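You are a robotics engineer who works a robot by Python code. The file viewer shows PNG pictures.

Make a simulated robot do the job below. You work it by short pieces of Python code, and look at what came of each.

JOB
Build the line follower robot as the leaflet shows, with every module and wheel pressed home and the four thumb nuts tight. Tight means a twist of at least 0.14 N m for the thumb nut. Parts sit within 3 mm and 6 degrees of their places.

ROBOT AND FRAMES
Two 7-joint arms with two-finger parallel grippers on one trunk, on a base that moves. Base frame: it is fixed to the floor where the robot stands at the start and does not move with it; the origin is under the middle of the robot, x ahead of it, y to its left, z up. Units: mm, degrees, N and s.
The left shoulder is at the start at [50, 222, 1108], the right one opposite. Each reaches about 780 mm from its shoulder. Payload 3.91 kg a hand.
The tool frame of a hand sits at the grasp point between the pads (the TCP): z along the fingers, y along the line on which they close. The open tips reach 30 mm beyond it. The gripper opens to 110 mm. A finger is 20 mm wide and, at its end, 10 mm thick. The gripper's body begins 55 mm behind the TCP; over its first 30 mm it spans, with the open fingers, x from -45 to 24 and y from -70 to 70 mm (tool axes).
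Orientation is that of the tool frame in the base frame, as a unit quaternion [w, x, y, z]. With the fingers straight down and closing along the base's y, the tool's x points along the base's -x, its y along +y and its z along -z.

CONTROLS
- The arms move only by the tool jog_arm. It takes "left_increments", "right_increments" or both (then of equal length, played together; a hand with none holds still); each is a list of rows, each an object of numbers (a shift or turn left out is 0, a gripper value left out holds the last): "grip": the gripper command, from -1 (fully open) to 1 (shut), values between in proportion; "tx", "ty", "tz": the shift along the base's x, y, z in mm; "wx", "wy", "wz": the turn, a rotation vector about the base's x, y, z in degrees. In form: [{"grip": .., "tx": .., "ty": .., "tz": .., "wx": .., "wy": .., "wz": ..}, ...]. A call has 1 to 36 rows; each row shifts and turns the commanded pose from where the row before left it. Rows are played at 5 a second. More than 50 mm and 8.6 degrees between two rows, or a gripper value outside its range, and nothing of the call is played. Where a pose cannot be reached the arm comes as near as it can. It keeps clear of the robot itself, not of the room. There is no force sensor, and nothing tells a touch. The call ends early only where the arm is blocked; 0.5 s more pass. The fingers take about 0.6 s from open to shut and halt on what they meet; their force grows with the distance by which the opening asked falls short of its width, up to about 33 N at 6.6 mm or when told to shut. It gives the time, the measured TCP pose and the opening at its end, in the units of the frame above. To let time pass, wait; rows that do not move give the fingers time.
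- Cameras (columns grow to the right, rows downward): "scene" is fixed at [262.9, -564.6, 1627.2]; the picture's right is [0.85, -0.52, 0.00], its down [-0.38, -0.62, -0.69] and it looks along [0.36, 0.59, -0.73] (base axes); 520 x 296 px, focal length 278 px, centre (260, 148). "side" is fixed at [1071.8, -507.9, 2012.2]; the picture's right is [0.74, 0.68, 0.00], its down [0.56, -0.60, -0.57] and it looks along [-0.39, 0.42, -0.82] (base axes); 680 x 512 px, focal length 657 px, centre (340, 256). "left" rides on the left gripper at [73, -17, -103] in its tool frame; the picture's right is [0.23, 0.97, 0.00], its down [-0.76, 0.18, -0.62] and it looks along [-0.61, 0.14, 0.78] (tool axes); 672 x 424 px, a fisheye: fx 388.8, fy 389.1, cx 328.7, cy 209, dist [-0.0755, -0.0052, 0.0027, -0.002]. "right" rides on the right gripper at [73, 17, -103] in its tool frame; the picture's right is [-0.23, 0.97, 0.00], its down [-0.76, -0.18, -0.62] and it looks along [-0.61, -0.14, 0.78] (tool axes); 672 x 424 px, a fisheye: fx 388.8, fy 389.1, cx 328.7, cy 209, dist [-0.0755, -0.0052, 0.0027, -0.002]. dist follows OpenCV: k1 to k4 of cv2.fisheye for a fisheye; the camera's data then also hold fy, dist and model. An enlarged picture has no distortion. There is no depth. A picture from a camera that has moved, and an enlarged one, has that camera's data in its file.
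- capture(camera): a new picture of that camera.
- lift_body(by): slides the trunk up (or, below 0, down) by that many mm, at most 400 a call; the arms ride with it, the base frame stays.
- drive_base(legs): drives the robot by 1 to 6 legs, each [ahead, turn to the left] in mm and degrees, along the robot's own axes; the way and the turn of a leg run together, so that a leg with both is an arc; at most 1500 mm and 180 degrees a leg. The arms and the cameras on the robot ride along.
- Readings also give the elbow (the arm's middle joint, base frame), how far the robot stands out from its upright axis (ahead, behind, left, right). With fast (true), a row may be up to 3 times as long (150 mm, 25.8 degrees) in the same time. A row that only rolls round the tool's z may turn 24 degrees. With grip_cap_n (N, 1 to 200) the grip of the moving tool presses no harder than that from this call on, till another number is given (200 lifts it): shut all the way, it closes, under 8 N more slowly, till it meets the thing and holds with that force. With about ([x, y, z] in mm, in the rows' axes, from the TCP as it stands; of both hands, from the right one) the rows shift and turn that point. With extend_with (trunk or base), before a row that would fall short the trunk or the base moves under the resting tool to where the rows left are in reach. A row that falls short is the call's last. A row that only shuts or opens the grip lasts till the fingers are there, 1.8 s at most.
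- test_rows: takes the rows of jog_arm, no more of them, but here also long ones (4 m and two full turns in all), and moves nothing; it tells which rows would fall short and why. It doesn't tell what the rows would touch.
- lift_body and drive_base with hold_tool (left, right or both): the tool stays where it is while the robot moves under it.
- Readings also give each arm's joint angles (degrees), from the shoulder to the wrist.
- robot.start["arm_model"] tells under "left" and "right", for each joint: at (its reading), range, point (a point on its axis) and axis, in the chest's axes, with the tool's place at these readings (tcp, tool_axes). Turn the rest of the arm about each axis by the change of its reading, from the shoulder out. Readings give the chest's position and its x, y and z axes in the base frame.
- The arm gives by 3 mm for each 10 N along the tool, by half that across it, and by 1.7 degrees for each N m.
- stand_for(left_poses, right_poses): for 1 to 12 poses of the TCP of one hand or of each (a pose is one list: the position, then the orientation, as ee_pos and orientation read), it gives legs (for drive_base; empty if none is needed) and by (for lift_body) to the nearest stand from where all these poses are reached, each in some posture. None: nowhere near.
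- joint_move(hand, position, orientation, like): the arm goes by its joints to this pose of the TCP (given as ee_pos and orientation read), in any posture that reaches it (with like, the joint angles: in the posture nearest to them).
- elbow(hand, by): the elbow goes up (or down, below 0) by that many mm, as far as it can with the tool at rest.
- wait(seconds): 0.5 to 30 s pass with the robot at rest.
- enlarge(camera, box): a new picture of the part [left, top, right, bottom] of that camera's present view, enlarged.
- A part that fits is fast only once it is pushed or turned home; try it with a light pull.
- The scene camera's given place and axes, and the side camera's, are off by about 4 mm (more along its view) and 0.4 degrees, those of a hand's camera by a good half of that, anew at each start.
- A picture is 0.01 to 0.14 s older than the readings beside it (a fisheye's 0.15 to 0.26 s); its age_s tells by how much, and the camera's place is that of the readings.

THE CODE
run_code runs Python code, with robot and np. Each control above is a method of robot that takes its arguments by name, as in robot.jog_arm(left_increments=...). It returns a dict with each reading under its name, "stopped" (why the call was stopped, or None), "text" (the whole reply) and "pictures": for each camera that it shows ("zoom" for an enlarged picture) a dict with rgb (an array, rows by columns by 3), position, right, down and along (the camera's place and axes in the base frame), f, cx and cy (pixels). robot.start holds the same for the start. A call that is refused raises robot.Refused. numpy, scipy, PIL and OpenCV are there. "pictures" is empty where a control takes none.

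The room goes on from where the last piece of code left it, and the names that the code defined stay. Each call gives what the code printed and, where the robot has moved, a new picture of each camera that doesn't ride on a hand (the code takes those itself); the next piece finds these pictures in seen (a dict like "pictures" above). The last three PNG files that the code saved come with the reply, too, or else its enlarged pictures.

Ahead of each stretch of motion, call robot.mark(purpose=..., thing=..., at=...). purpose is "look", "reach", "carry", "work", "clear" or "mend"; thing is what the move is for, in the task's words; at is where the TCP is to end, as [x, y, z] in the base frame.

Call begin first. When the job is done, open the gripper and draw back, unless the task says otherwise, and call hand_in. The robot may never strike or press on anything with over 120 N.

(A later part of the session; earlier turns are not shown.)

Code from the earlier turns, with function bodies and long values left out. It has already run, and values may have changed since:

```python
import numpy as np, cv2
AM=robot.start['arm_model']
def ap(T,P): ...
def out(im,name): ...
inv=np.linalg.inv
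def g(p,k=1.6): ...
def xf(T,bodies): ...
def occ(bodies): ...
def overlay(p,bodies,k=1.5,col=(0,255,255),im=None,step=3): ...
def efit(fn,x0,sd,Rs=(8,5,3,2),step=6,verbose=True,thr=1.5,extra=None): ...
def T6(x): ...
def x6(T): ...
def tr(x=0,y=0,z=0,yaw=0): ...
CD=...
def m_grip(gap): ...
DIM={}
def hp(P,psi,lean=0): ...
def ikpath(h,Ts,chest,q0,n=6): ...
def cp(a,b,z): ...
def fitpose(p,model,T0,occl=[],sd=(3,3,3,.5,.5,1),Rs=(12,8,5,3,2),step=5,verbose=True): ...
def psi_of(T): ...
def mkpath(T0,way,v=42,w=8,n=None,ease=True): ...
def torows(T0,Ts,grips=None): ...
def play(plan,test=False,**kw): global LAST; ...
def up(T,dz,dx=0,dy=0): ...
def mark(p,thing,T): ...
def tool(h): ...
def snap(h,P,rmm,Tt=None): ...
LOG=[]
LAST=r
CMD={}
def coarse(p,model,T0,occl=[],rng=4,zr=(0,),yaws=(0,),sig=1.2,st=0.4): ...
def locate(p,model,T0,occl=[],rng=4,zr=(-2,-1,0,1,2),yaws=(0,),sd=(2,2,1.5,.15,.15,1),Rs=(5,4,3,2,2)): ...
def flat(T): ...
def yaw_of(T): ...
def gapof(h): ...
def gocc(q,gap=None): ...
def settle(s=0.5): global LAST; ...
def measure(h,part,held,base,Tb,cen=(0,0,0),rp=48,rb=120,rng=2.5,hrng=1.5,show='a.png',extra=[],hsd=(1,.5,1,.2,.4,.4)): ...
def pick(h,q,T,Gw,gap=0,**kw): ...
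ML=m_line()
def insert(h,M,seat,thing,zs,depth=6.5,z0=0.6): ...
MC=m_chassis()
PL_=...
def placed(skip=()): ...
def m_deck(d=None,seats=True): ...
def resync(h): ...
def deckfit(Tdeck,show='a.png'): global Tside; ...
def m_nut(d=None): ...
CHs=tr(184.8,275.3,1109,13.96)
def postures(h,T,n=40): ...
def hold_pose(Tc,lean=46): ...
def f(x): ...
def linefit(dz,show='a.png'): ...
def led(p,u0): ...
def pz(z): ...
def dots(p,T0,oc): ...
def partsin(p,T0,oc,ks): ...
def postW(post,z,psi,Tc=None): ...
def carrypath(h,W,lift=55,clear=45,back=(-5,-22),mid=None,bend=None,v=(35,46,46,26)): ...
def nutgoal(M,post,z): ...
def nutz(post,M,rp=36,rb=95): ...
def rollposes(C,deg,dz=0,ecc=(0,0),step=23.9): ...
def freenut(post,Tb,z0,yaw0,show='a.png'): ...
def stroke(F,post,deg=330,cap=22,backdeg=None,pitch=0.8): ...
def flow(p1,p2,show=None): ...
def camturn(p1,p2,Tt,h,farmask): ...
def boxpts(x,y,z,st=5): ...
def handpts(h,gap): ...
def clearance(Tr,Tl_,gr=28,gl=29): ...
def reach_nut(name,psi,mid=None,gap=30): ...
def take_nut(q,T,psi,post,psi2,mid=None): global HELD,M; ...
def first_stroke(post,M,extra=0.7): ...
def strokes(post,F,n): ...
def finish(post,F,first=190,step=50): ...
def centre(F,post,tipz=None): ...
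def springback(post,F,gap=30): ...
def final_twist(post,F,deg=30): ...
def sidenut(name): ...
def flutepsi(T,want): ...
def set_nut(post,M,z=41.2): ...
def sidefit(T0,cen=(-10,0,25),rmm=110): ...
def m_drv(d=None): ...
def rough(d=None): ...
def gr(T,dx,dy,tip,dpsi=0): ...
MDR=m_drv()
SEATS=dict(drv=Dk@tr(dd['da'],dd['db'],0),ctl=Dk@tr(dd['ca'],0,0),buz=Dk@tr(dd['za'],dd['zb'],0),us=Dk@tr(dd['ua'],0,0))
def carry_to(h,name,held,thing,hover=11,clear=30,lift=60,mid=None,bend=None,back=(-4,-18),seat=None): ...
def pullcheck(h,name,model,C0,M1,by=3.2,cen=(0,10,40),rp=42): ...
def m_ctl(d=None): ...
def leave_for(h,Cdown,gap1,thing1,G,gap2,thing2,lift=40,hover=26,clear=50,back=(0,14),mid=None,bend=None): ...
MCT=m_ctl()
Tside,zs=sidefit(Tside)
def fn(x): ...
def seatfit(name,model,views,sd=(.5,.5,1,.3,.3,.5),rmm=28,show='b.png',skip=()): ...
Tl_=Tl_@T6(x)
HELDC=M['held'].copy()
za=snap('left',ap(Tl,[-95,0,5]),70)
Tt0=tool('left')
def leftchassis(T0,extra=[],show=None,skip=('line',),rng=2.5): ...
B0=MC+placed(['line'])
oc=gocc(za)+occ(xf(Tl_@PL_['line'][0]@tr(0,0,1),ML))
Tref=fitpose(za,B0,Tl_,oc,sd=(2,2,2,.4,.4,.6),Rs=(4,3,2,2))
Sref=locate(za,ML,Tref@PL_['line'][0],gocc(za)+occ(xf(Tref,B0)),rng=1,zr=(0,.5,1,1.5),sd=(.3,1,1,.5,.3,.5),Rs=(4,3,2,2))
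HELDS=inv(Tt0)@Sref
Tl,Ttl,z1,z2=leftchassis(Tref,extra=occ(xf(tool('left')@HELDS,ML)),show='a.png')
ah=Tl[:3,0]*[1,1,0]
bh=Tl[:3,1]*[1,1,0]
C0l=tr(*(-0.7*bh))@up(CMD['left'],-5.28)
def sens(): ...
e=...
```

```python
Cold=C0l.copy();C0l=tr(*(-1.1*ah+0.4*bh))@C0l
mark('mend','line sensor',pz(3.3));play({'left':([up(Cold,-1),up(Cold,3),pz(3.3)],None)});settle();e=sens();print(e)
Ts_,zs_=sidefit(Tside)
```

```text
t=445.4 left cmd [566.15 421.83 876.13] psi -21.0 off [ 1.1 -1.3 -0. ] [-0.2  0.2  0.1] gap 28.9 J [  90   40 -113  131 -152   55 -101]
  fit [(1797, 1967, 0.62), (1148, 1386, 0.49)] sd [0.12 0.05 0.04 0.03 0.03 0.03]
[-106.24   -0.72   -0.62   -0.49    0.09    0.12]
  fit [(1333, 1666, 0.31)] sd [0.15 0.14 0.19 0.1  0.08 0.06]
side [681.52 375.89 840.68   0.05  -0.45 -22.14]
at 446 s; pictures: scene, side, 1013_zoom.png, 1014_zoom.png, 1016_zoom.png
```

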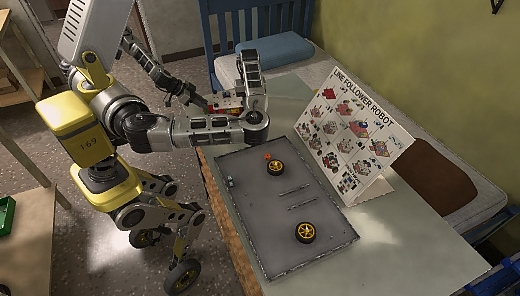

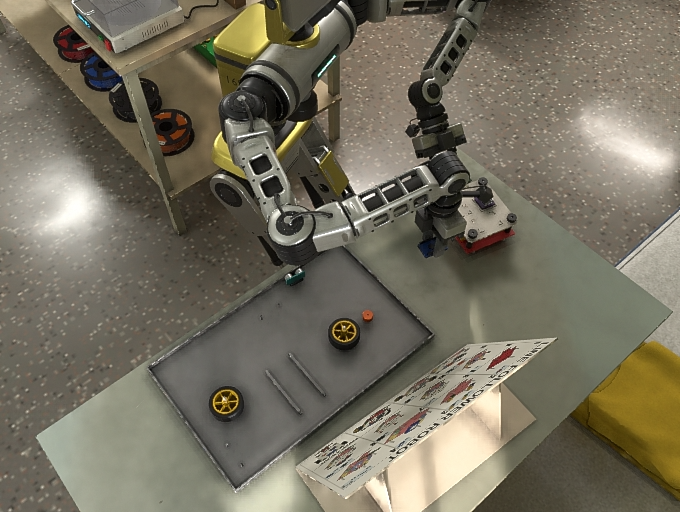

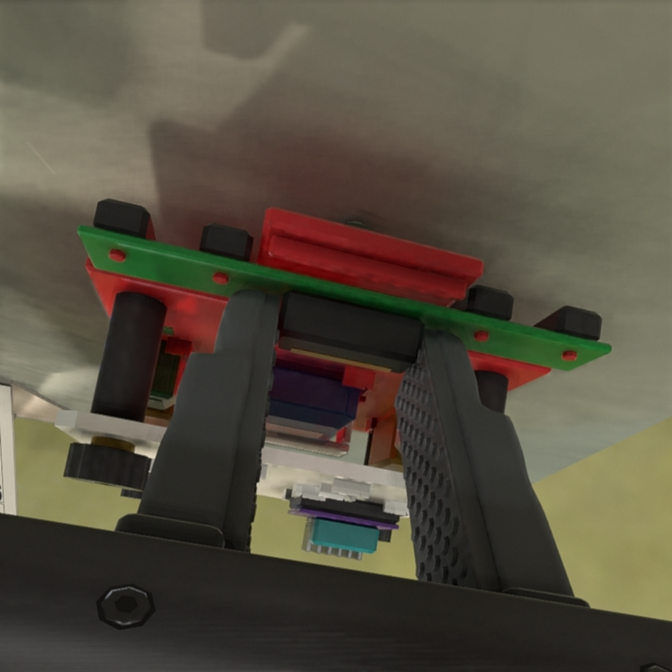

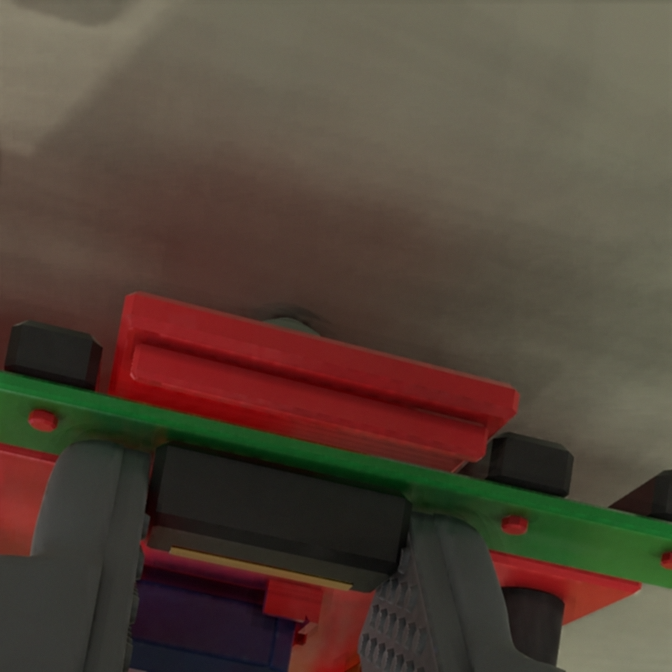

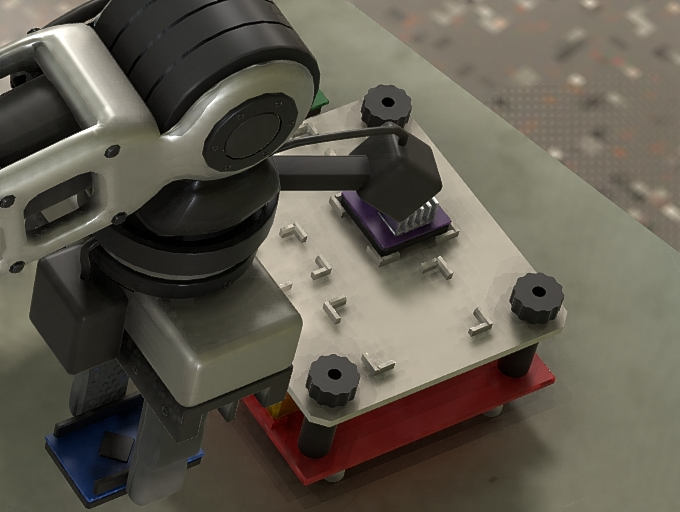

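```python
C0l=tr(*(-0.45*ah+0.55*bh))@up(CMD['left'],-3.5)
mark('mend','line sensor',pz(-5));play({'left':([pz(2.5),pz(1),pz(-1.2)],None)});settle();e=sens();print(-1.2,e)
if e[2]<-3.6:
  for zz in(-2.7,-4.2,-5.7,-7):
    if e[2]<-5.1: break
    play({'left':([pz(zz)],None)});settle();e=sens();print(zz,e)
out(g(snap('left',ap(Tl,[-118,0,0]),32),1.4),'a.png')
```

```text
t=446.6 left cmd [566.27 422.38 871.43] psi -21.0 off [ 0.  -0.8  3.5] [-0.2 -0.3  0.1] gap 28.9 J [  90   41 -113  131 -153   55 -101]
  fit [(1817, 1972, 0.59), (1199, 1433, 0.48)] sd [0.11 0.05 0.04 0.03 0.03 0.03]
-1.2 [-107.15    0.16   -2.05   -0.46   -0.22    0.  ]
at 447 s; pictures: scene, side, a.png
```

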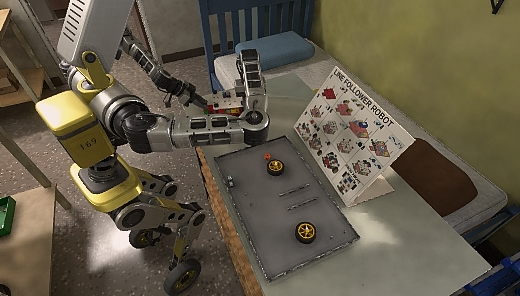

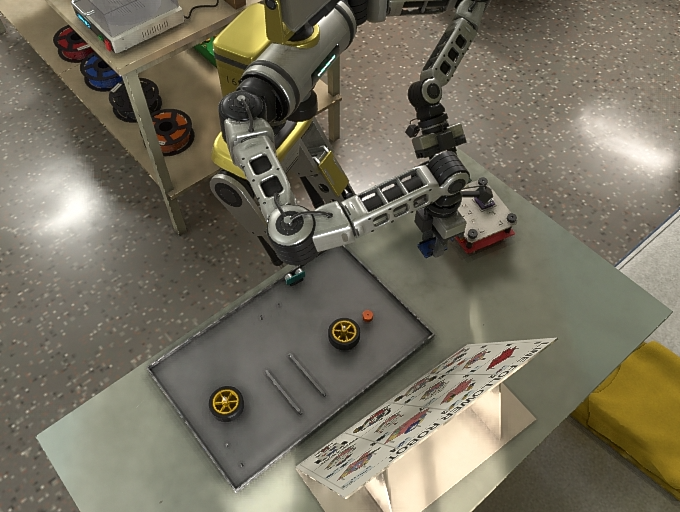

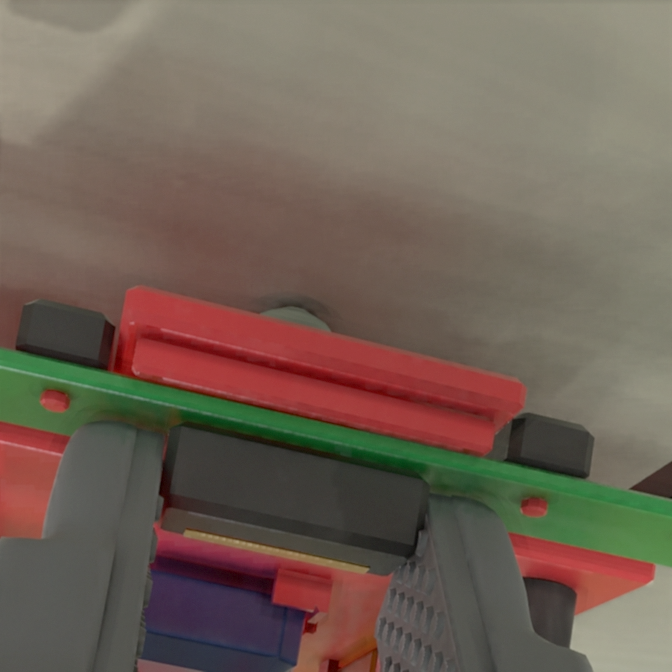

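```python
Cb=C0l.copy();C0l=tr(*(1.1*ah))@Cb
Ts=[up(Cb,1.4),tr(*(0.7*ah))@up(Cb,1.4),tr(*(1.35*ah))@up(Cb,1.3),tr(*(1.25*ah))@up(Cb,0.5),pz(-0.8)]
mark('mend','line sensor',pz(-5));play({'left':(Ts,None)});settle();e=sens();print(-0.8,e)
if e[2]<-3.6:
  for zz in(-2.3,-3.8,-5.3,-6.8):
    if e[2]<-5.1: break
    play({'left':([pz(zz)],None)});settle();e=sens();print(zz,e)
out(g(snap('left',ap(Tl,[-118,0,0]),32),1.4),'a.png')
```

```text
t=448.5 left cmd [567.18 422.   871.83] psi -21.0 off [ 0.1 -0.4  0.4] [-0.2 -0.1  0.1] gap 28.9 J [  89   41 -113  130 -153   55 -101]
  fit [(1804, 2015, 0.58), (1276, 1551, 0.45)] sd [0.12 0.05 0.03 0.03 0.03 0.03]
-0.8 [-106.26    0.36   -4.68   -0.52    0.1    -0.09]
 t=449.6 left cmd [567.59 421.83 870.33] psi -21.0 off [-0.2 -0.4  2.2] [-0.2 -0.1 -0. ] gap 28.9 J [  89   40 -113  130 -153   55 -101]
  fit [(1758, 1950, 0.57), (1290, 1574, 0.41)] sd [0.12 0.04 0.03 0.03 0.03 0.03]
-2.3 [-106.22   -0.13   -5.76   -0.45    0.03   -0.07]
at 450 s; pictures: scene, side, a.png
```

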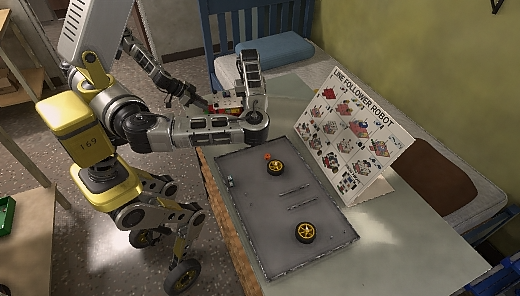

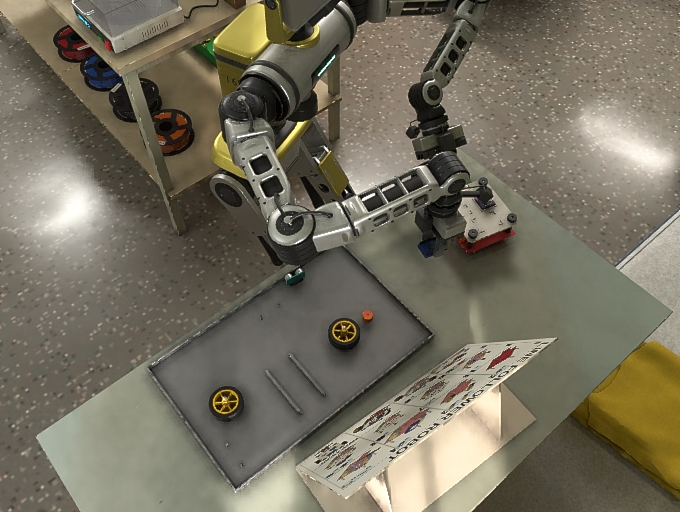

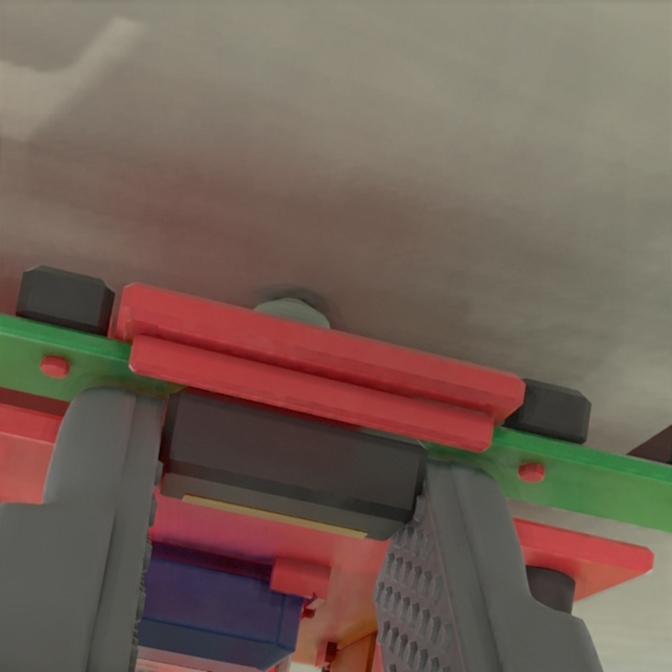

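```python
mark('work','line sensor',pz(1));play({'left':([pz(-0.8),pz(1)],None)});settle();e=sens();print(1,e)
Ts_,zs_=sidefit(Tside);print('nose rose',ap(Ts_,[-107,0,0])-ap(Tside,[-107,0,0]));out(g(snap('left',ap(Tl,[-118,0,0]),32),1.4),'a.png')
```

```text
t=450.7 left cmd [566.96 422.09 873.63] psi -21.0 off [-0.3  0.1 -0.6] [-0.   0.2  0. ] gap 28.9 J [  89   41 -113  130 -152   55 -101]
  fit [(1787, 1982, 0.55), (1278, 1514, 0.37)] sd [0.12 0.05 0.03 0.03 0.03 0.03]
1 [-106.33   -0.12   -5.74   -0.46   -0.06   -0.1 ]
  fit [(1351, 1685, 0.31)] sd [0.14 0.14 0.19 0.1  0.07 0.06]
side [681.21 377.26 840.71   0.16  -0.11 -22.11]
nose rose [-0.98  0.96  0.67]
at 451 s; pictures: scene, side, a.png
```

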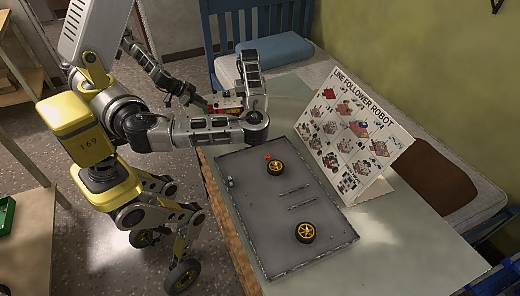

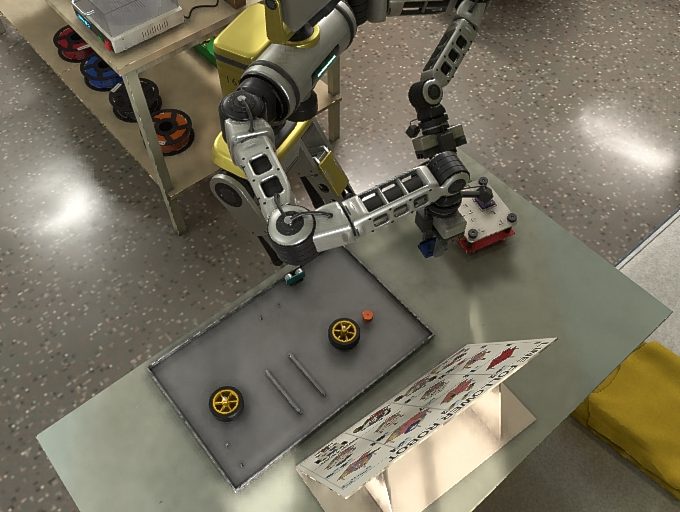

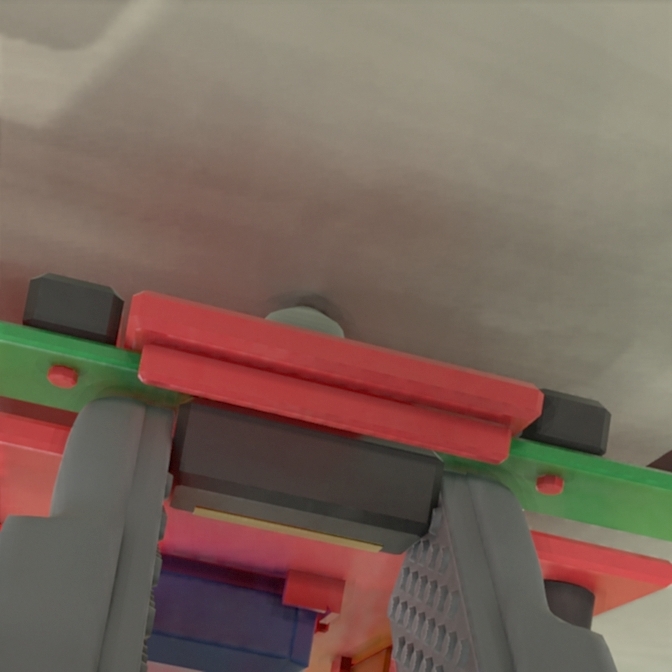

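```python
Tside=T6(np.r_[x6(Ts_)[:2],840.65,0,0,0])@T6([0,0,0,0.05,-0.46,0])@tr(yaw=yaw_of(Ts_));TC=up(flat(Tside),-0.3,-1.2,-1.0)
h='left';G=gr(TC@PL_['drv'][0],-4.5,0,8.6);G=hp(G[:3,3],yaw_of(TC))
Cd=pz(-1.6);W1=Cd.copy();W1[:3,3]+=-14*Cd[:3,2]+[0,0,16]
W2=hp([0,0,0],yaw_of(TC),24);W2[:3,3]=cp(-92,8,72)-31.3*W2[:3,2]
Ts=mkpath(Cd,[W1,W2,up(G,25)],v=[22,35,35])
for t in Ts:
    Pts=ap(inv(TC)@t,handpts('left',42));inn=(np.abs(Pts[:,0]+1)<75)&(np.abs(Pts[:,1])<66);print(np.round(ap(inv(TC)@t,[0,0,31.3])),'low over deck',round(Pts[inn,2].min(),1) if inn.any() else None,'to right hand',int(clearance(CMD['right'],t,34,42)))
print(robot.test_rows(left_increments=torows(CMD[h],[Cd]+Ts+[G]))['text'])
```

```text
[-104.    0.   17.] low over deck None to right hand 184
[-109.    0.   32.] low over deck None to right hand 183
[-108.    1.   49.] low over deck None to right hand 169
[-101.    4.   65.] low over deck None to right hand 152
[-91.   8.  72.] low over deck None to right hand 136
[-75.  13.  73.] low over deck 73.0 to right hand 120
[-49.  18.  73.] low over deck 71.7 to right hand 94
[-25.  22.  73.] low over deck 73.0 to right hand 63
[-13.  24.  73.] low over deck 73.6 to right hand 48
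every row is in reach
at 451 s; pictures: scene, side
```

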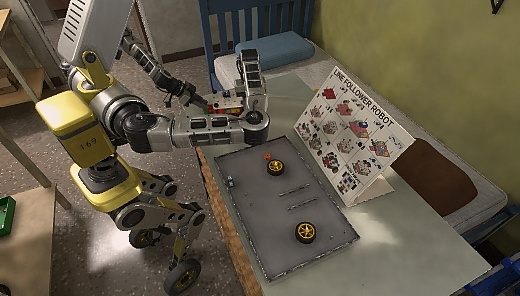

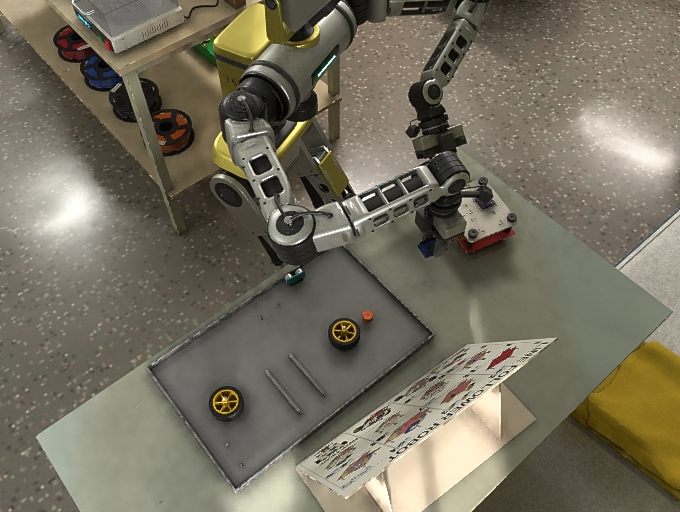

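```python
def release(h,Cdown,gap,thing,lift=0):
    mark('clear',thing,up(Cdown,60));Ts=[Cdown,Cdown,Cdown] if np.abs(CMD[h]-Cdown).max()>1e-6 else [Cdown]
    play({h:(Ts,{len(Ts)-1:gap})})
release('left',Cd,42,'line sensor');mark('mend','purple driver',G);play({'left':(Ts,{5:32})});settle()
Tt=tool('left');Ml=measure('left',MDR,inv(Tt)@TC@PL_['drv'][0],MC+placed(['drv']),TC,cen=(-35,10,35),rp=42,rb=105,hrng=3,rng=3,hsd=(2,2,2,.2,.2,.6))
print('driver in seat',x6(inv(Ml['Tb']@SEATS['drv'])@Ml['Tp']))
```

```text
t=452.1 left cmd [567.4  421.91 871.03] psi -21.0 off [1.  0.8 0.5] [-0.1 -0.1  0.1] gap 41.7 J [  89   41 -113  130 -153   55 -101]
 t=454.5 left cmd [676.68 403.47 944.92] psi -22.1 off [ 0.5 -0.7  0.4] [-0.1  0.2  0.4] gap 31.5 J [ 103    7 -106   68  -73   82 -157]
  fit [(1165, 1283, 0.34)] sd [0.08 0.03 0.16 0.12 0.14 0.09]
  fit [(1129, 1186, 0.34), (780, 837, 0.3)] sd [0.05 0.05 0.07 0.07 0.06 0.03]
base [681.15 374.56 839.93  -0.08   0.22 -22.17] part in tool [-6.06 -0.5  65.41  0.04  0.09  0.37] 
part in base [-8.77 23.41 40.17  0.04 -0.05  0.17]
driver in seat [ 0.13 -0.31  1.57  0.04 -0.05  0.17]
at 455 s; pictures: scene, side, a.png
```

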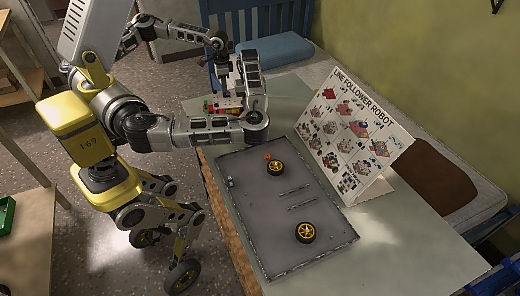

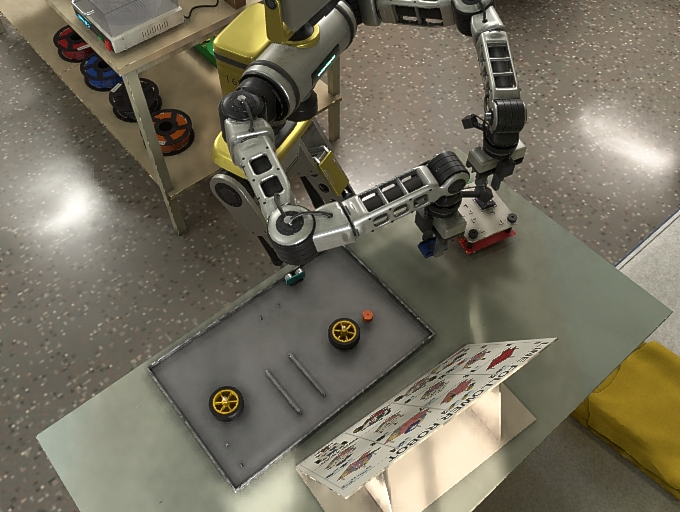

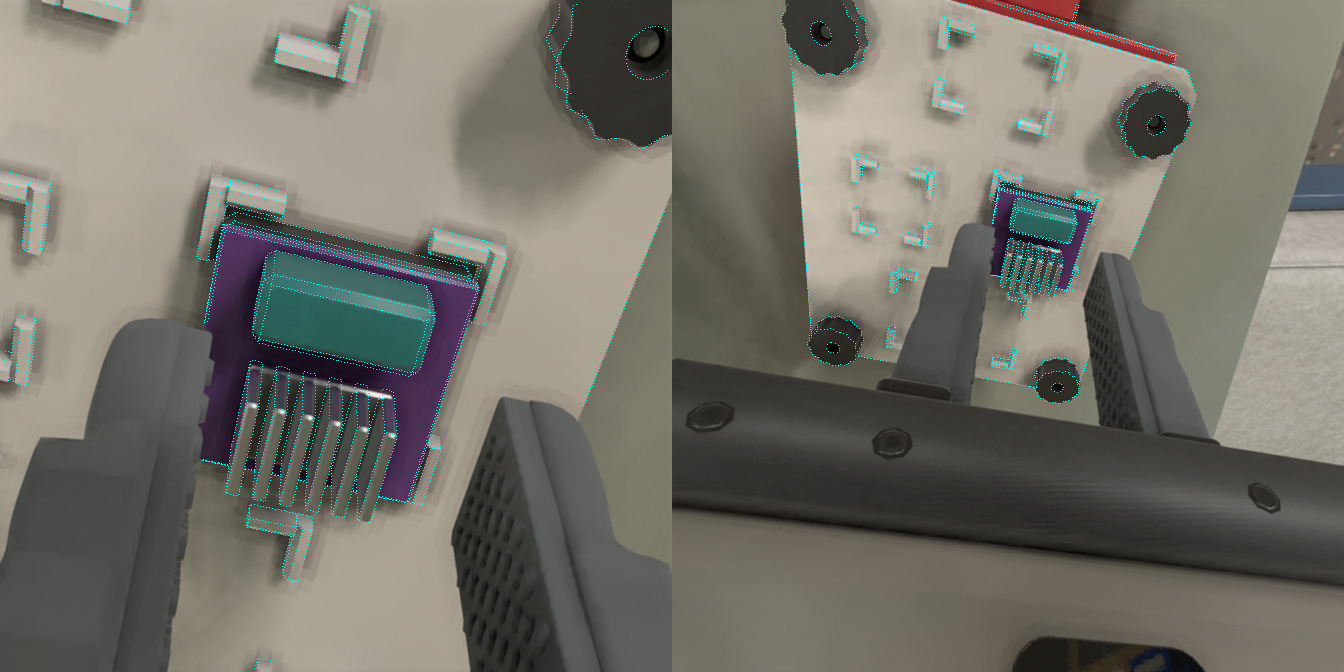

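```python
BD=MC+placed(['drv']);Gw=gr(flat(Ml['Tp']),-4.5,0,9.0);Gw[:3,3]-=Gw[:3,1]*0.25
mark('mend','purple driver',Gw);HD=pick('left',Ml['q'],Ml['Tp'],Gw);assert 18<gapof('left')<23
Cg=CMD['left'].copy();play({'left':([up(Cg,z) for z in(4,9,10,7,4.5)],None)});settle()
Ml=measure('left',MDR,HD,BD,Ml['Tb'],cen=(-25,10,40),rp=42,rb=100,hrng=1.5);print('in seat',x6(inv(Ml['Tb']@SEATS['drv'])@Ml['Tp']))
```

```text
t=456.4 left cmd [677.86 402.44 919.8 ] psi -22.5 off [-0.2 -0.5  1.3] [0.  0.  0.3] gap 20.7 J [ 100    7 -107   68  -74   80 -158]
 t=457.7 left cmd [677.86 402.44 924.3 ] psi -22.5 off [-0.8  0.7  0.2] [0.  0.  0.2] gap 20.7 J [ 101    7 -106   68  -74   80 -157]
  fit [(871, 963, 0.39)] sd [0.1  0.05 0.19 0.16 0.17 0.11]
  fit [(1156, 1218, 0.32), (757, 823, 0.33)] sd [0.05 0.05 0.06 0.07 0.05 0.02]
base [681.43 375.35 839.5   -0.02   0.21 -22.13] part in tool [-4.71  0.2  40.47 -0.05  0.32 -0.52] 
part in base [-9.66 23.32 44.07  0.07  0.22  0.48]
in seat [-0.76 -0.4   5.47  0.07  0.22  0.48]
at 458 s; pictures: scene, side, a.png
```

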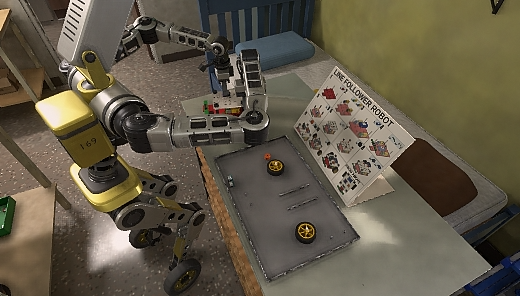

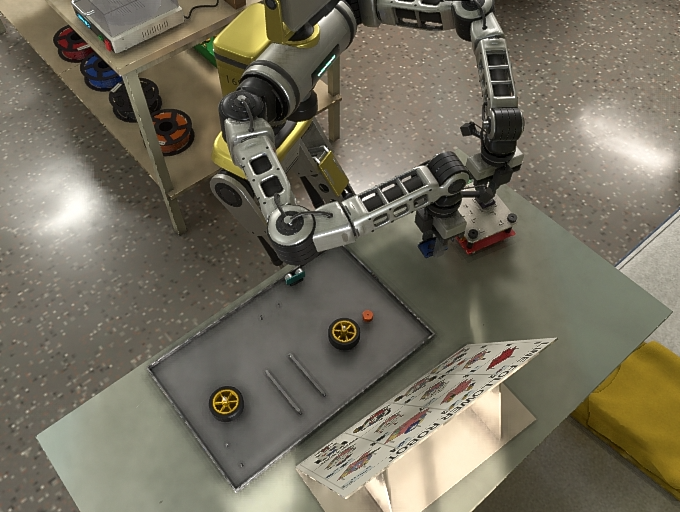

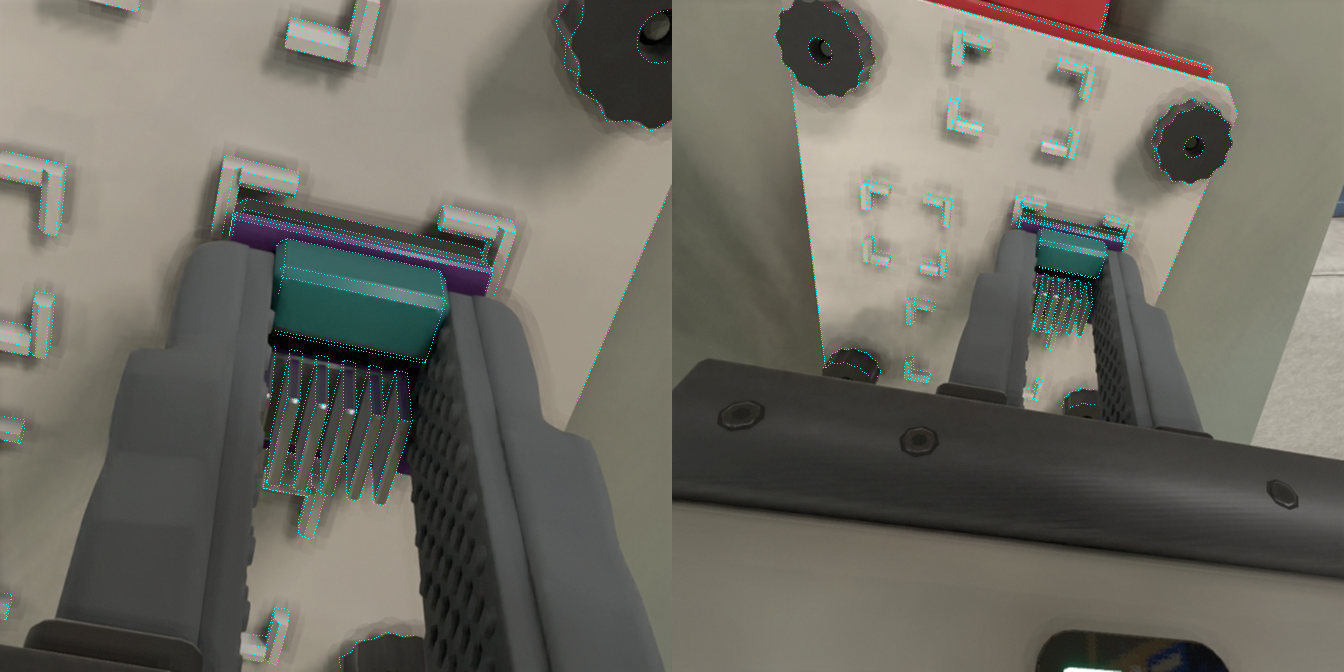

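```python
def pullcheck(h,name,model,C0,M1,base,by=2.4,cen=(0,10,40),rp=42):
    za=snap(h,M1['Tp'][:3,3],rp,M1['Tt']);play({h:([up(C0,-0.5),up(C0,by*.5),up(C0,by)],None)});settle()
    M2=measure(h,model,M1['held'],base,up(M1['Tb'],1),cen=cen,rp=rp,rb=100,hrng=0.5,show=None)
    e1=x6(inv(M1['Tb']@SEATS[name])@M1['Tp']);e2=x6(inv(M2['Tb']@SEATS[name])@M2['Tp']);print('pressed',e1,'\npulled ',e2)
    Ts_,zs=sidefit(up(Tside,0.8));zb=snap(h,M1['Tp'][:3,3],rp,M1['Tt']);out(np.hstack([g(za,1.4),g(zb,1.4)]),'a.png')
    print('tool rose',round(M2['Tt'][2,3]-M1['Tt'][2,3],1),'seat rose in the side view',np.round(ap(Ts_@SEATS[name],[0,0,0])-ap(Tside@SEATS[name],[0,0,0]),2));return M2,e2
C0=insert('left',Ml,SEATS['drv'],'purple driver',zs=(4.5,3,1.2),depth=3.6,z0=0.1)
M1=measure('left',MDR,Ml['held'],BD,Ml['Tb'],cen=(-25,10,40),rp=42,rb=100,hrng=1.0,show=None);e=x6(inv(M1['Tb']@SEATS['drv'])@M1['Tp']);print('in seat',e)
print('overtravel',(inv(M1['Tb'])@M1['Tt'])[2,3]-((inv(Ml['Tb'])@Ml['Tt'])[2,3]+CMD['left'][2,3]-Ml['cmd'][2,3]))
assert e[2]<0.7
M2,e2=pullcheck('left','drv',MDR,C0,M1,BD,cen=(-25,10,40))
```

```text
t=459.5 left cmd [678.71 402.57 915.33] psi -23.0 off [0.8 0.2 4.1] [0.  0.  0.2] gap 20.7 J [ 100    6 -106   68  -75   80 -158]
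  fit [(870, 970, 0.36)] sd [0.1  0.05 0.19 0.15 0.18 0.1 ]
  fit [(1164, 1220, 0.35), (732, 794, 0.32)] sd [0.04 0.05 0.05 0.06 0.05 0.02]
base [682.89 375.25 839.51  -0.02   0.26 -22.34] part in tool [-4.77  0.26 40.68 -0.14  0.44 -0.62] 
part in base [-8.96 23.73 38.72  0.14  0.27  0.23]
in seat [-0.06  0.01  0.12  0.14  0.27  0.23]
overtravel 3.8207382143498307
 t=460.8 left cmd [678.71 402.57 921.33] psi -23.0 off [ 0.8  0.2 -1.8] [-0.1  0.1  0.2] gap 20.7 J [ 100    6 -106   68  -75   80 -158]
  fit [(857, 967, 0.34)] sd [0.1  0.05 0.19 0.15 0.17 0.1 ]
  fit [(1170, 1218, 0.4), (712, 788, 0.33)] sd [0.05 0.04 0.05 0.06 0.05 0.03]
base [682.15 375.4  840.49   0.25   0.31 -22.18] part in tool [-4.64  0.29 40.36 -0.22  0.5  -0.63] 
part in base [-9.06 23.73 38.94  0.15  0.41  0.2 ]
pressed [-0.06  0.01  0.12  0.14  0.27  0.23] 
pulled  [-0.16  0.01  0.34  0.15  0.41  0.2 ]
  fit [(1239, 1512, 0.3)] sd [0.14 0.15 0.19 0.11 0.07 0.07]
side [683.9  375.8  841.46   0.18  -0.5  -22.07]
tool rose 1.0 seat rose in the side view [ 2.63 -1.47  0.83]
at 461 s; pictures: scene, side, a.png
```

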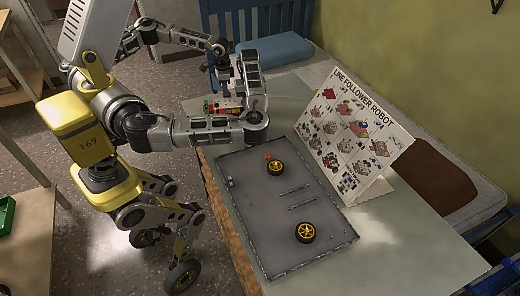

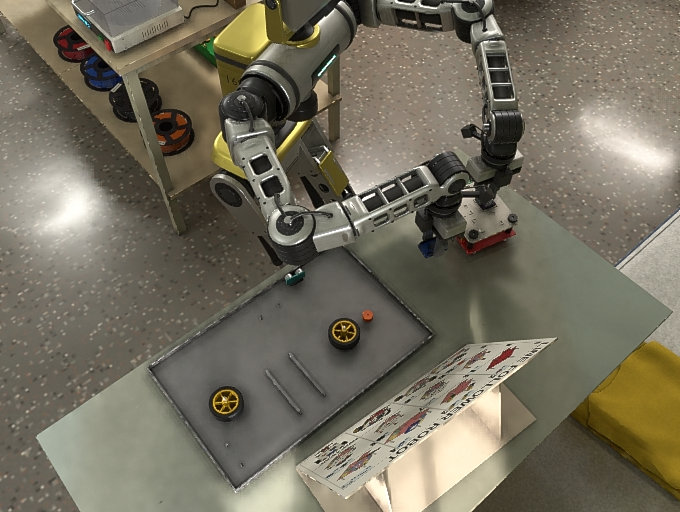

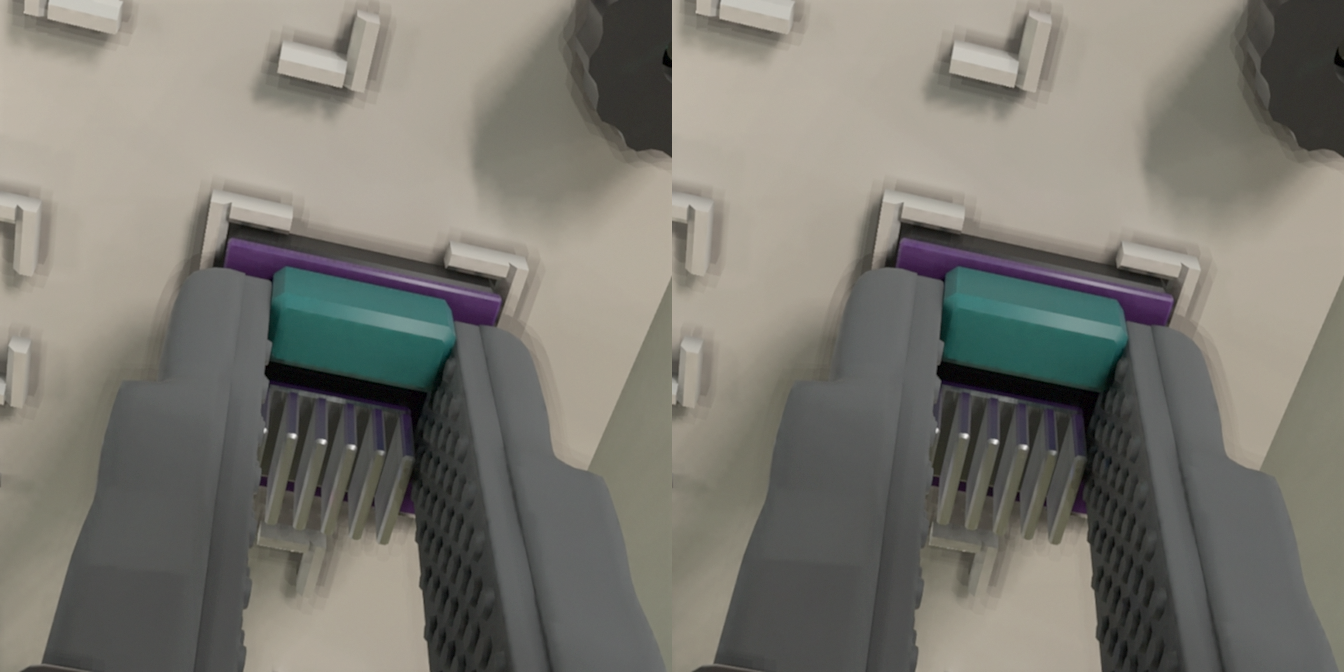

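```python
PL_['drv'][0]=SEATS['drv']@tr(-0.05,0,0.15,0.2);BASE=MC+placed();C0d=C0
TC=flat(M1['Tb']);TC[2,3]=839.8
def wheel_tool(side,lean,cam_in=True,d=0,Tc=None,back=23):
    """tool pose holding a wheel at its tread; side=+1: blue side; lean>0: wrist outward"""
    Tc=TC if Tc is None else Tc;c=ap(Tc,[28,side*(78+d),10.8]);yw=yaw_of(Tc)
    psi=yw+side*90 if cam_in else yw-side*90
    H=hp(c,psi,-lean if cam_in else lean);H[:3,3]-=back*H[:3,2];return H
def chain(h,Ts,q0,n=8):
    o=ikpath(h,Ts,CHs,q0,n=n);return o[-1][0],max(e for _,e in o)
ql=LAST['left_joint angles'];qr=LAST['right_joint angles']
for cam_in in(True,False):
  for ln in(0,15,30):
    for d in (0,25):
        T_=wheel_tool(1,ln,cam_in,d);mid=hp([640,430,960],-150 if cam_in else -70);q_,e=chain('left',[CMD['left'],mid,T_],ql)
        print('left cam_in',cam_in,'lean',ln,'d',d,np.round(q_),round(e,1))
for ln in(0,15,30):
    T_=wheel_tool(-1,ln,True,0);q_,e=chain('right',[CMD['right'],T_],qr);print('right lean',ln,np.round(q_),round(e,1))
print(AM['left']['range'])
```

```text
left cam_in True lean 0 d 0 [ 165.  -20. -142.  118. -163.  -12. -170.] 464.8
left cam_in True lean 0 d 25 [ 165.  -17. -142.  120. -163.   -9. -170.] 479.9
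left cam_in True lean 15 d 0 [ 164.  -21. -142.  122. -158.    3. -170.] 468.9
left cam_in True lean 15 d 25 [ 165.  -19. -142.  125. -157.    6. -170.] 482.0
left cam_in True lean 30 d 0 [ 155.  -20. -146.  116. -163.    6. -171.] 442.3
left cam_in True lean 30 d 25 [ 162.  -18. -142.  124. -163.   11. -171.] 461.0
left cam_in False lean 0 d 0 [ 112.    8. -140.   98. -129.   29. -169.] 153.7
left cam_in False lean 0 d 25 [ 108.   13. -136.   97. -134.   33. -169.] 165.6
left cam_in False lean 15 d 0 [ 105.   17. -136.   95. -138.   15. -169.] 163.8
left cam_in False lean 15 d 25 [ 104.   20. -138.   90. -145.    7. -169.] 166.8
left cam_in False lean 30 d 0 [  97.   11. -145.   57. -153.  -49. -141.] 129.4
left cam_in False lean 30 d 25 [  81.    2. -146.   13. -156.  -84. -129.] 122.4
right lean 0 [  79.   27.  -83.   87. -100.   92.    5.] 0.0
right lean 15 [  74.   37.  -79.   99. -104.   78.    6.] 0.0
right lean 30 [  67.   46.  -76.  107. -108.   62.    6.] 0.0
[[-66.0, 170.0], [-23.0, 147.0], [-147.0, 147.0], [2.0, 144.0], [-164.0, 164.0], [-115.0, 115.0], [-172.0, 172.0]]
at 461 s; pictures: none, as the robot has not moved
```

```python
for ln in(-10,0,10,20,30):
    for d in (0,22):
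        T_=wheel_tool(1,ln,True,d);mid=hp([640,430,960],25);q_,e=chain('left',[CMD['left'],mid,T_],ql)
        print('left lean',ln,'d',d,np.round(T_[:3,3]),np.round(q_),round(e,1))
for S in([600,215],[560,240],[620,190]):
  for ps in(-20,20,68,110):
    T_=hp([*S,874],ps,-15);q_,e=chain('left',[CMD['left'],hp([560,400,1000],20),T_],ql);print(S,ps,np.round(q_),round(e,1))
```

```text
left lean -10 d 0 [737. 433. 873.] [  96.   -5. -118.   45.  -75.   76.  -79.] 0.0
left lean -10 d 22 [745. 453. 873.] [  95.   -4. -118.   42.  -75.   76.  -82.] 0.0
left lean 0 d 0 [738. 437. 874.] [  93.   -3. -114.   40.  -69.   78.  -87.] 0.0
left lean 0 d 22 [747. 457. 874.] [  92.   -3. -114.   35.  -68.   79.  -91.] 0.0
left lean 10 d 0 [740. 440. 873.] [  90.   -3. -110.   30.  -62.   81.  -96.] 0.0
left lean 10 d 22 [748. 461. 873.] [  89.   -6. -110.   21.  -62.   84. -102.] 0.0
left lean 20 d 0 [741. 444. 872.] [  85.  -10. -106.    8.  -57.   90. -110.] 1.7
left lean 20 d 22 [750. 464. 872.] [  86.   -7. -105.   10.  -58.   89. -111.] 8.1
left lean 30 d 0 [743. 447. 871.] [  85.   -2. -103.   18.  -51.   88. -109.] 13.8
left lean 30 d 22 [751. 468. 871.] [  84.   -2.  -96.   14.  -58.   89. -111.] 20.5
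[600, 215] -20 [  81.  -19.  -88.   53.  -91.   98. -139.] 18.9
[600, 215] 20 [  93.  -19. -107.   53.  -62.   81. -106.] 0.0
[600, 215] 68 [  98.  -11. -111.   70.  -62.   63.  -54.] 0.0
[600, 215] 110 [ 106.  -11. -118.   80.  -66.   48.   -2.] 0.0
[560, 240] -20 [  95.  -16. -107.   66.  -67.   86. -135.] 0.0
[560, 240] 20 [  96.  -10. -108.   73.  -63.   76.  -98.] 0.0
[560, 240] 68 [ 101.   -4. -112.   86.  -65.   58.  -46.] 0.0
[560, 240] 110 [ 110.   -6. -120.   95.  -71.   44.    7.] 0.0
[620, 190] -20 [  81.  -18.  -88.   53.  -90.   94. -138.] 48.1
[620, 190] 20 [  81.  -20.  -87.   47.  -86.   90. -104.] 18.6
[620, 190] 68 [  95.  -18. -110.   57.  -60.   66.  -58.] 0.0
[620, 190] 110 [ 103.  -17. -117.   70.  -64.   52.   -7.] 0.0
at 461 s; pictures: none, as the robot has not moved
```

```python
release('left',up(C0d,0.1),31,'purple driver');settle()
Tside,zs=sidefit(T6([683.9,375.8,840.65,0.05,-0.46,-22.07]));TC=up(flat(Tside),-0.8,-1.2,-0.9)
WL=hp([455,470,1000],30);L1=up(CMD['left'],36,-4,2);TsL=mkpath(CMD['left'],[L1,hp([570,440,990],4),WL],v=[25,46,46])
W=TC@SEATS['ctl']@tr(0,0,10)@inv(HELDC);W=hp(W[:3,3],psi_of(W));TsR=[CMD['right']]*4+mkpath(CMD['right'],[up(W,26,-5,-25),W],v=[42,24])
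N=max(len(TsL),len(TsR));pad=lambda Ts:list(Ts)+[Ts[-1]]*(N-len(Ts))
print([int(clearance(a,b,34,31)) for a,b in zip(pad(TsR),pad(TsL))],[int((t@HELDC)[2,3]-TC[2,3]) for t in TsR])
r=play({'left':(TsL,None),'right':(TsR,None)},test=True);assert 'short' not in r['text']
mark('carry','blue controller',W);play({'left':(TsL,{6:80}),'right':(TsR,None)});settle()
M=measure('right',MCT,HELDC,BASE,TC,cen=(20,0,40),rp=45,rb=100,hrng=1.0);print('in seat',x6(inv(M['Tb']@SEATS['ctl'])@M['Tp']))
zq=snap('right',ap(M['Tb']@SEATS['drv'],[0,0,8]),45,M['Tt']);Tside,zs=sidefit(Tside);ogs=xf(Tside@inv(M['Tb'])@M['Tt'],m_grip(gapof('right')))+occ(xf(Tside@inv(M['Tb'])@M['Tp'],MCT))
Rd=seatfit('drv',MDR,[(zq,M['Tb'],gocc(zq)+occ(xf(M['Tp'],MCT))),(zs,Tside,ogs)])
```

```text
t=462.2 left cmd [678.71 402.57 919.03] psi -23.0 off [-1.2  0.6  0.5] [0.  0.  0.4] gap 30.6 J [ 100    7 -106   68  -75   80 -158]
  fit [(1217, 1505, 0.28)] sd [0.14 0.16 0.19 0.11 0.08 0.07]
side [684.21 376.18 840.66   0.01  -0.56 -22.08]
[47, 50, 57, 80, 99, 90, 94, 116, 138, 148, 147] [89, 89, 89, 89, 88, 86, 83, 78, 71, 56, 48]
11 rows: every row is in reach
 t=465.4 left cmd [ 455.  470. 1000.] psi 30.0 off [-0.   0.2  0.9] [-0.2 -0.3  0.5] gap 80.0 J [ 125   41 -109  129  -66   78  -82]
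 t=465.4 right cmd [719.48 360.82 924.37] psi -112.0 off [ 1.3 -0.4 -1.1] [-0.2  0.1  0.4] gap 33.1 J [ 86  10 -82  62 -97  95  -3]
  fit [(1091, 1169, 0.44)] sd [0.05 0.07 0.13 0.11 0.19 0.07]
  fit [(1774, 1869, 0.46), (1121, 1202, 0.41)] sd [0.04 0.04 0.05 0.04 0.04 0.03]
base [682.49 375.1  839.72   0.22  -0.06 -22.03] part in tool [ -0.46  -0.36  35.96   0.22   0.66 -89.95] 
part in base [39.7   0.55 47.83 -0.16  0.63  0.37]
in seat [ 0.54  0.85  9.23 -0.16  0.63  0.37]
  fit [(1678, 1855, 0.29)] sd [0.13 0.13 0.19 0.09 0.06 0.05]
side [684.23 376.22 840.68  -0.    -0.57 -22.15]
drv in seat [ 0.    0.03  0.05 -0.27 -0.12  0.2 ] sd [0.07 0.05 0.11]
at 466 s; pictures: scene, side, a.png, b.png
```

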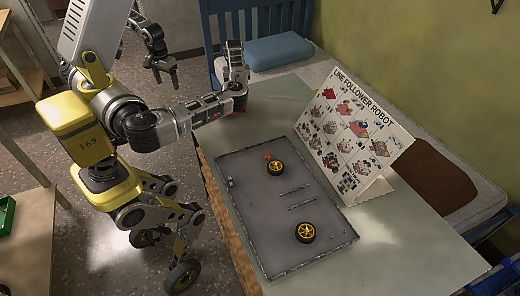

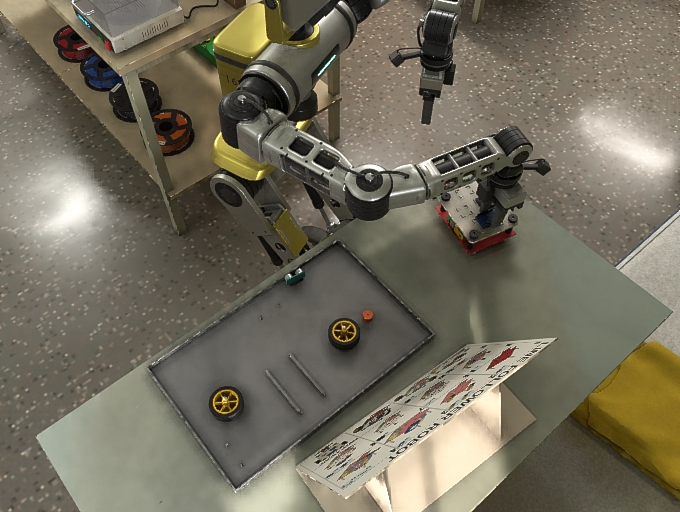

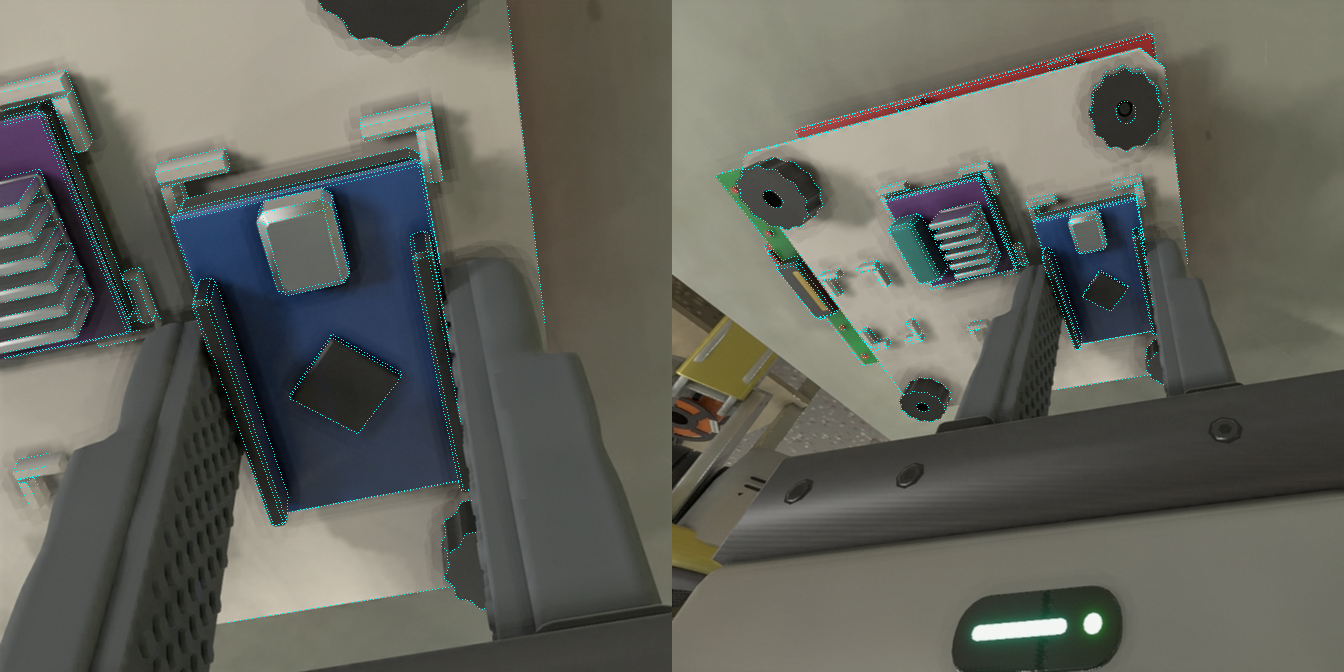

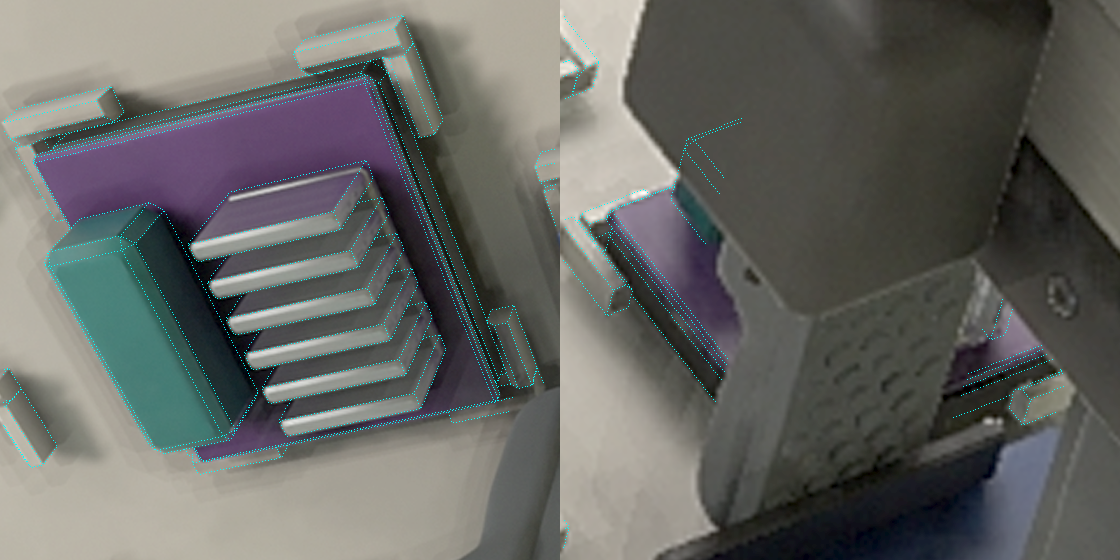

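```python
def press_check(h,name,model,M,thing,zs,cen,rp=45,depth=3.8,by=1.6):
    C0=insert(h,M,SEATS[name],thing,zs=zs,depth=depth,z0=0.1)
    M1=measure(h,model,M['held'],BASE,M['Tb'],cen=cen,rp=rp,rb=100,hrng=1.0,show=None);e=x6(inv(M1['Tb']@SEATS[name])@M1['Tp']);print('in seat',e)
    ov=(inv(M1['Tb'])@M1['Tt'])[2,3]-((inv(M['Tb'])@M['Tt'])[2,3]+CMD[h][2,3]-M['cmd'][2,3]);print('overtravel',ov)
    assert e[2]<0.75
    M2,e2=pullcheck(h,name,model,C0,M1,BASE,by=by,cen=cen,rp=rp);return C0,M1,M2,e2
C0,M1,M2,e2=press_check('right','ctl',MCT,M,'blue controller',(7,5,3,1.2),(20,0,40))
```

```text
t=467.4 right cmd [718.67 360.26 911.44] psi -112.4 off [0.3 0.2 2.9] [-0.  -0.2  0.9] gap 33.1 J [ 85  11 -82  63 -98  94  -3]
  fit [(1109, 1189, 0.4)] sd [0.04 0.07 0.12 0.12 0.18 0.07]
  fit [(1807, 1915, 0.46), (1105, 1194, 0.42)] sd [0.04 0.04 0.05 0.04 0.04 0.03]
base [682.71 375.63 839.68   0.19  -0.1  -22.08] part in tool [ -0.31  -0.28  35.69   0.06   0.72 -89.85] 
part in base [39.13 -0.06 38.97  0.26  0.41  0.28]
in seat [-0.02  0.24  0.37  0.26  0.41  0.28]
overtravel 3.812797947283457
 t=468.7 right cmd [718.67 360.26 916.84] psi -112.4 off [ 0.7  0.2 -2.2] [-0.4 -0.   0.8] gap 33.1 J [ 85  11 -82  63 -98  94  -3]
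  fit [(1096, 1186, 0.41)] sd [0.04 0.07 0.12 0.11 0.18 0.07]
  fit [(1786, 1894, 0.46), (1113, 1191, 0.43)] sd [0.04 0.04 0.05 0.04 0.04 0.03]
base [682.94 374.3  839.85  -0.26  -0.14 -22.07] part in tool [ -0.33  -0.3   35.76   0.06   0.75 -89.83] 
part in base [39.12 -0.08 38.94  0.28  0.44  0.27]
pressed [-0.02  0.24  0.37  0.26  0.41  0.28] 
pulled  [-0.03  0.22  0.34  0.28  0.44  0.27]
  fit [(1574, 1811, 0.29)] sd [0.14 0.13 0.19 0.09 0.07 0.05]
side [684.82 375.3  841.48  -0.37  -0.62 -22.19]
tool rose 0.3 seat rose in the side view [ 0.59 -0.71  0.88]
at 469 s; pictures: scene, side, a.png
```

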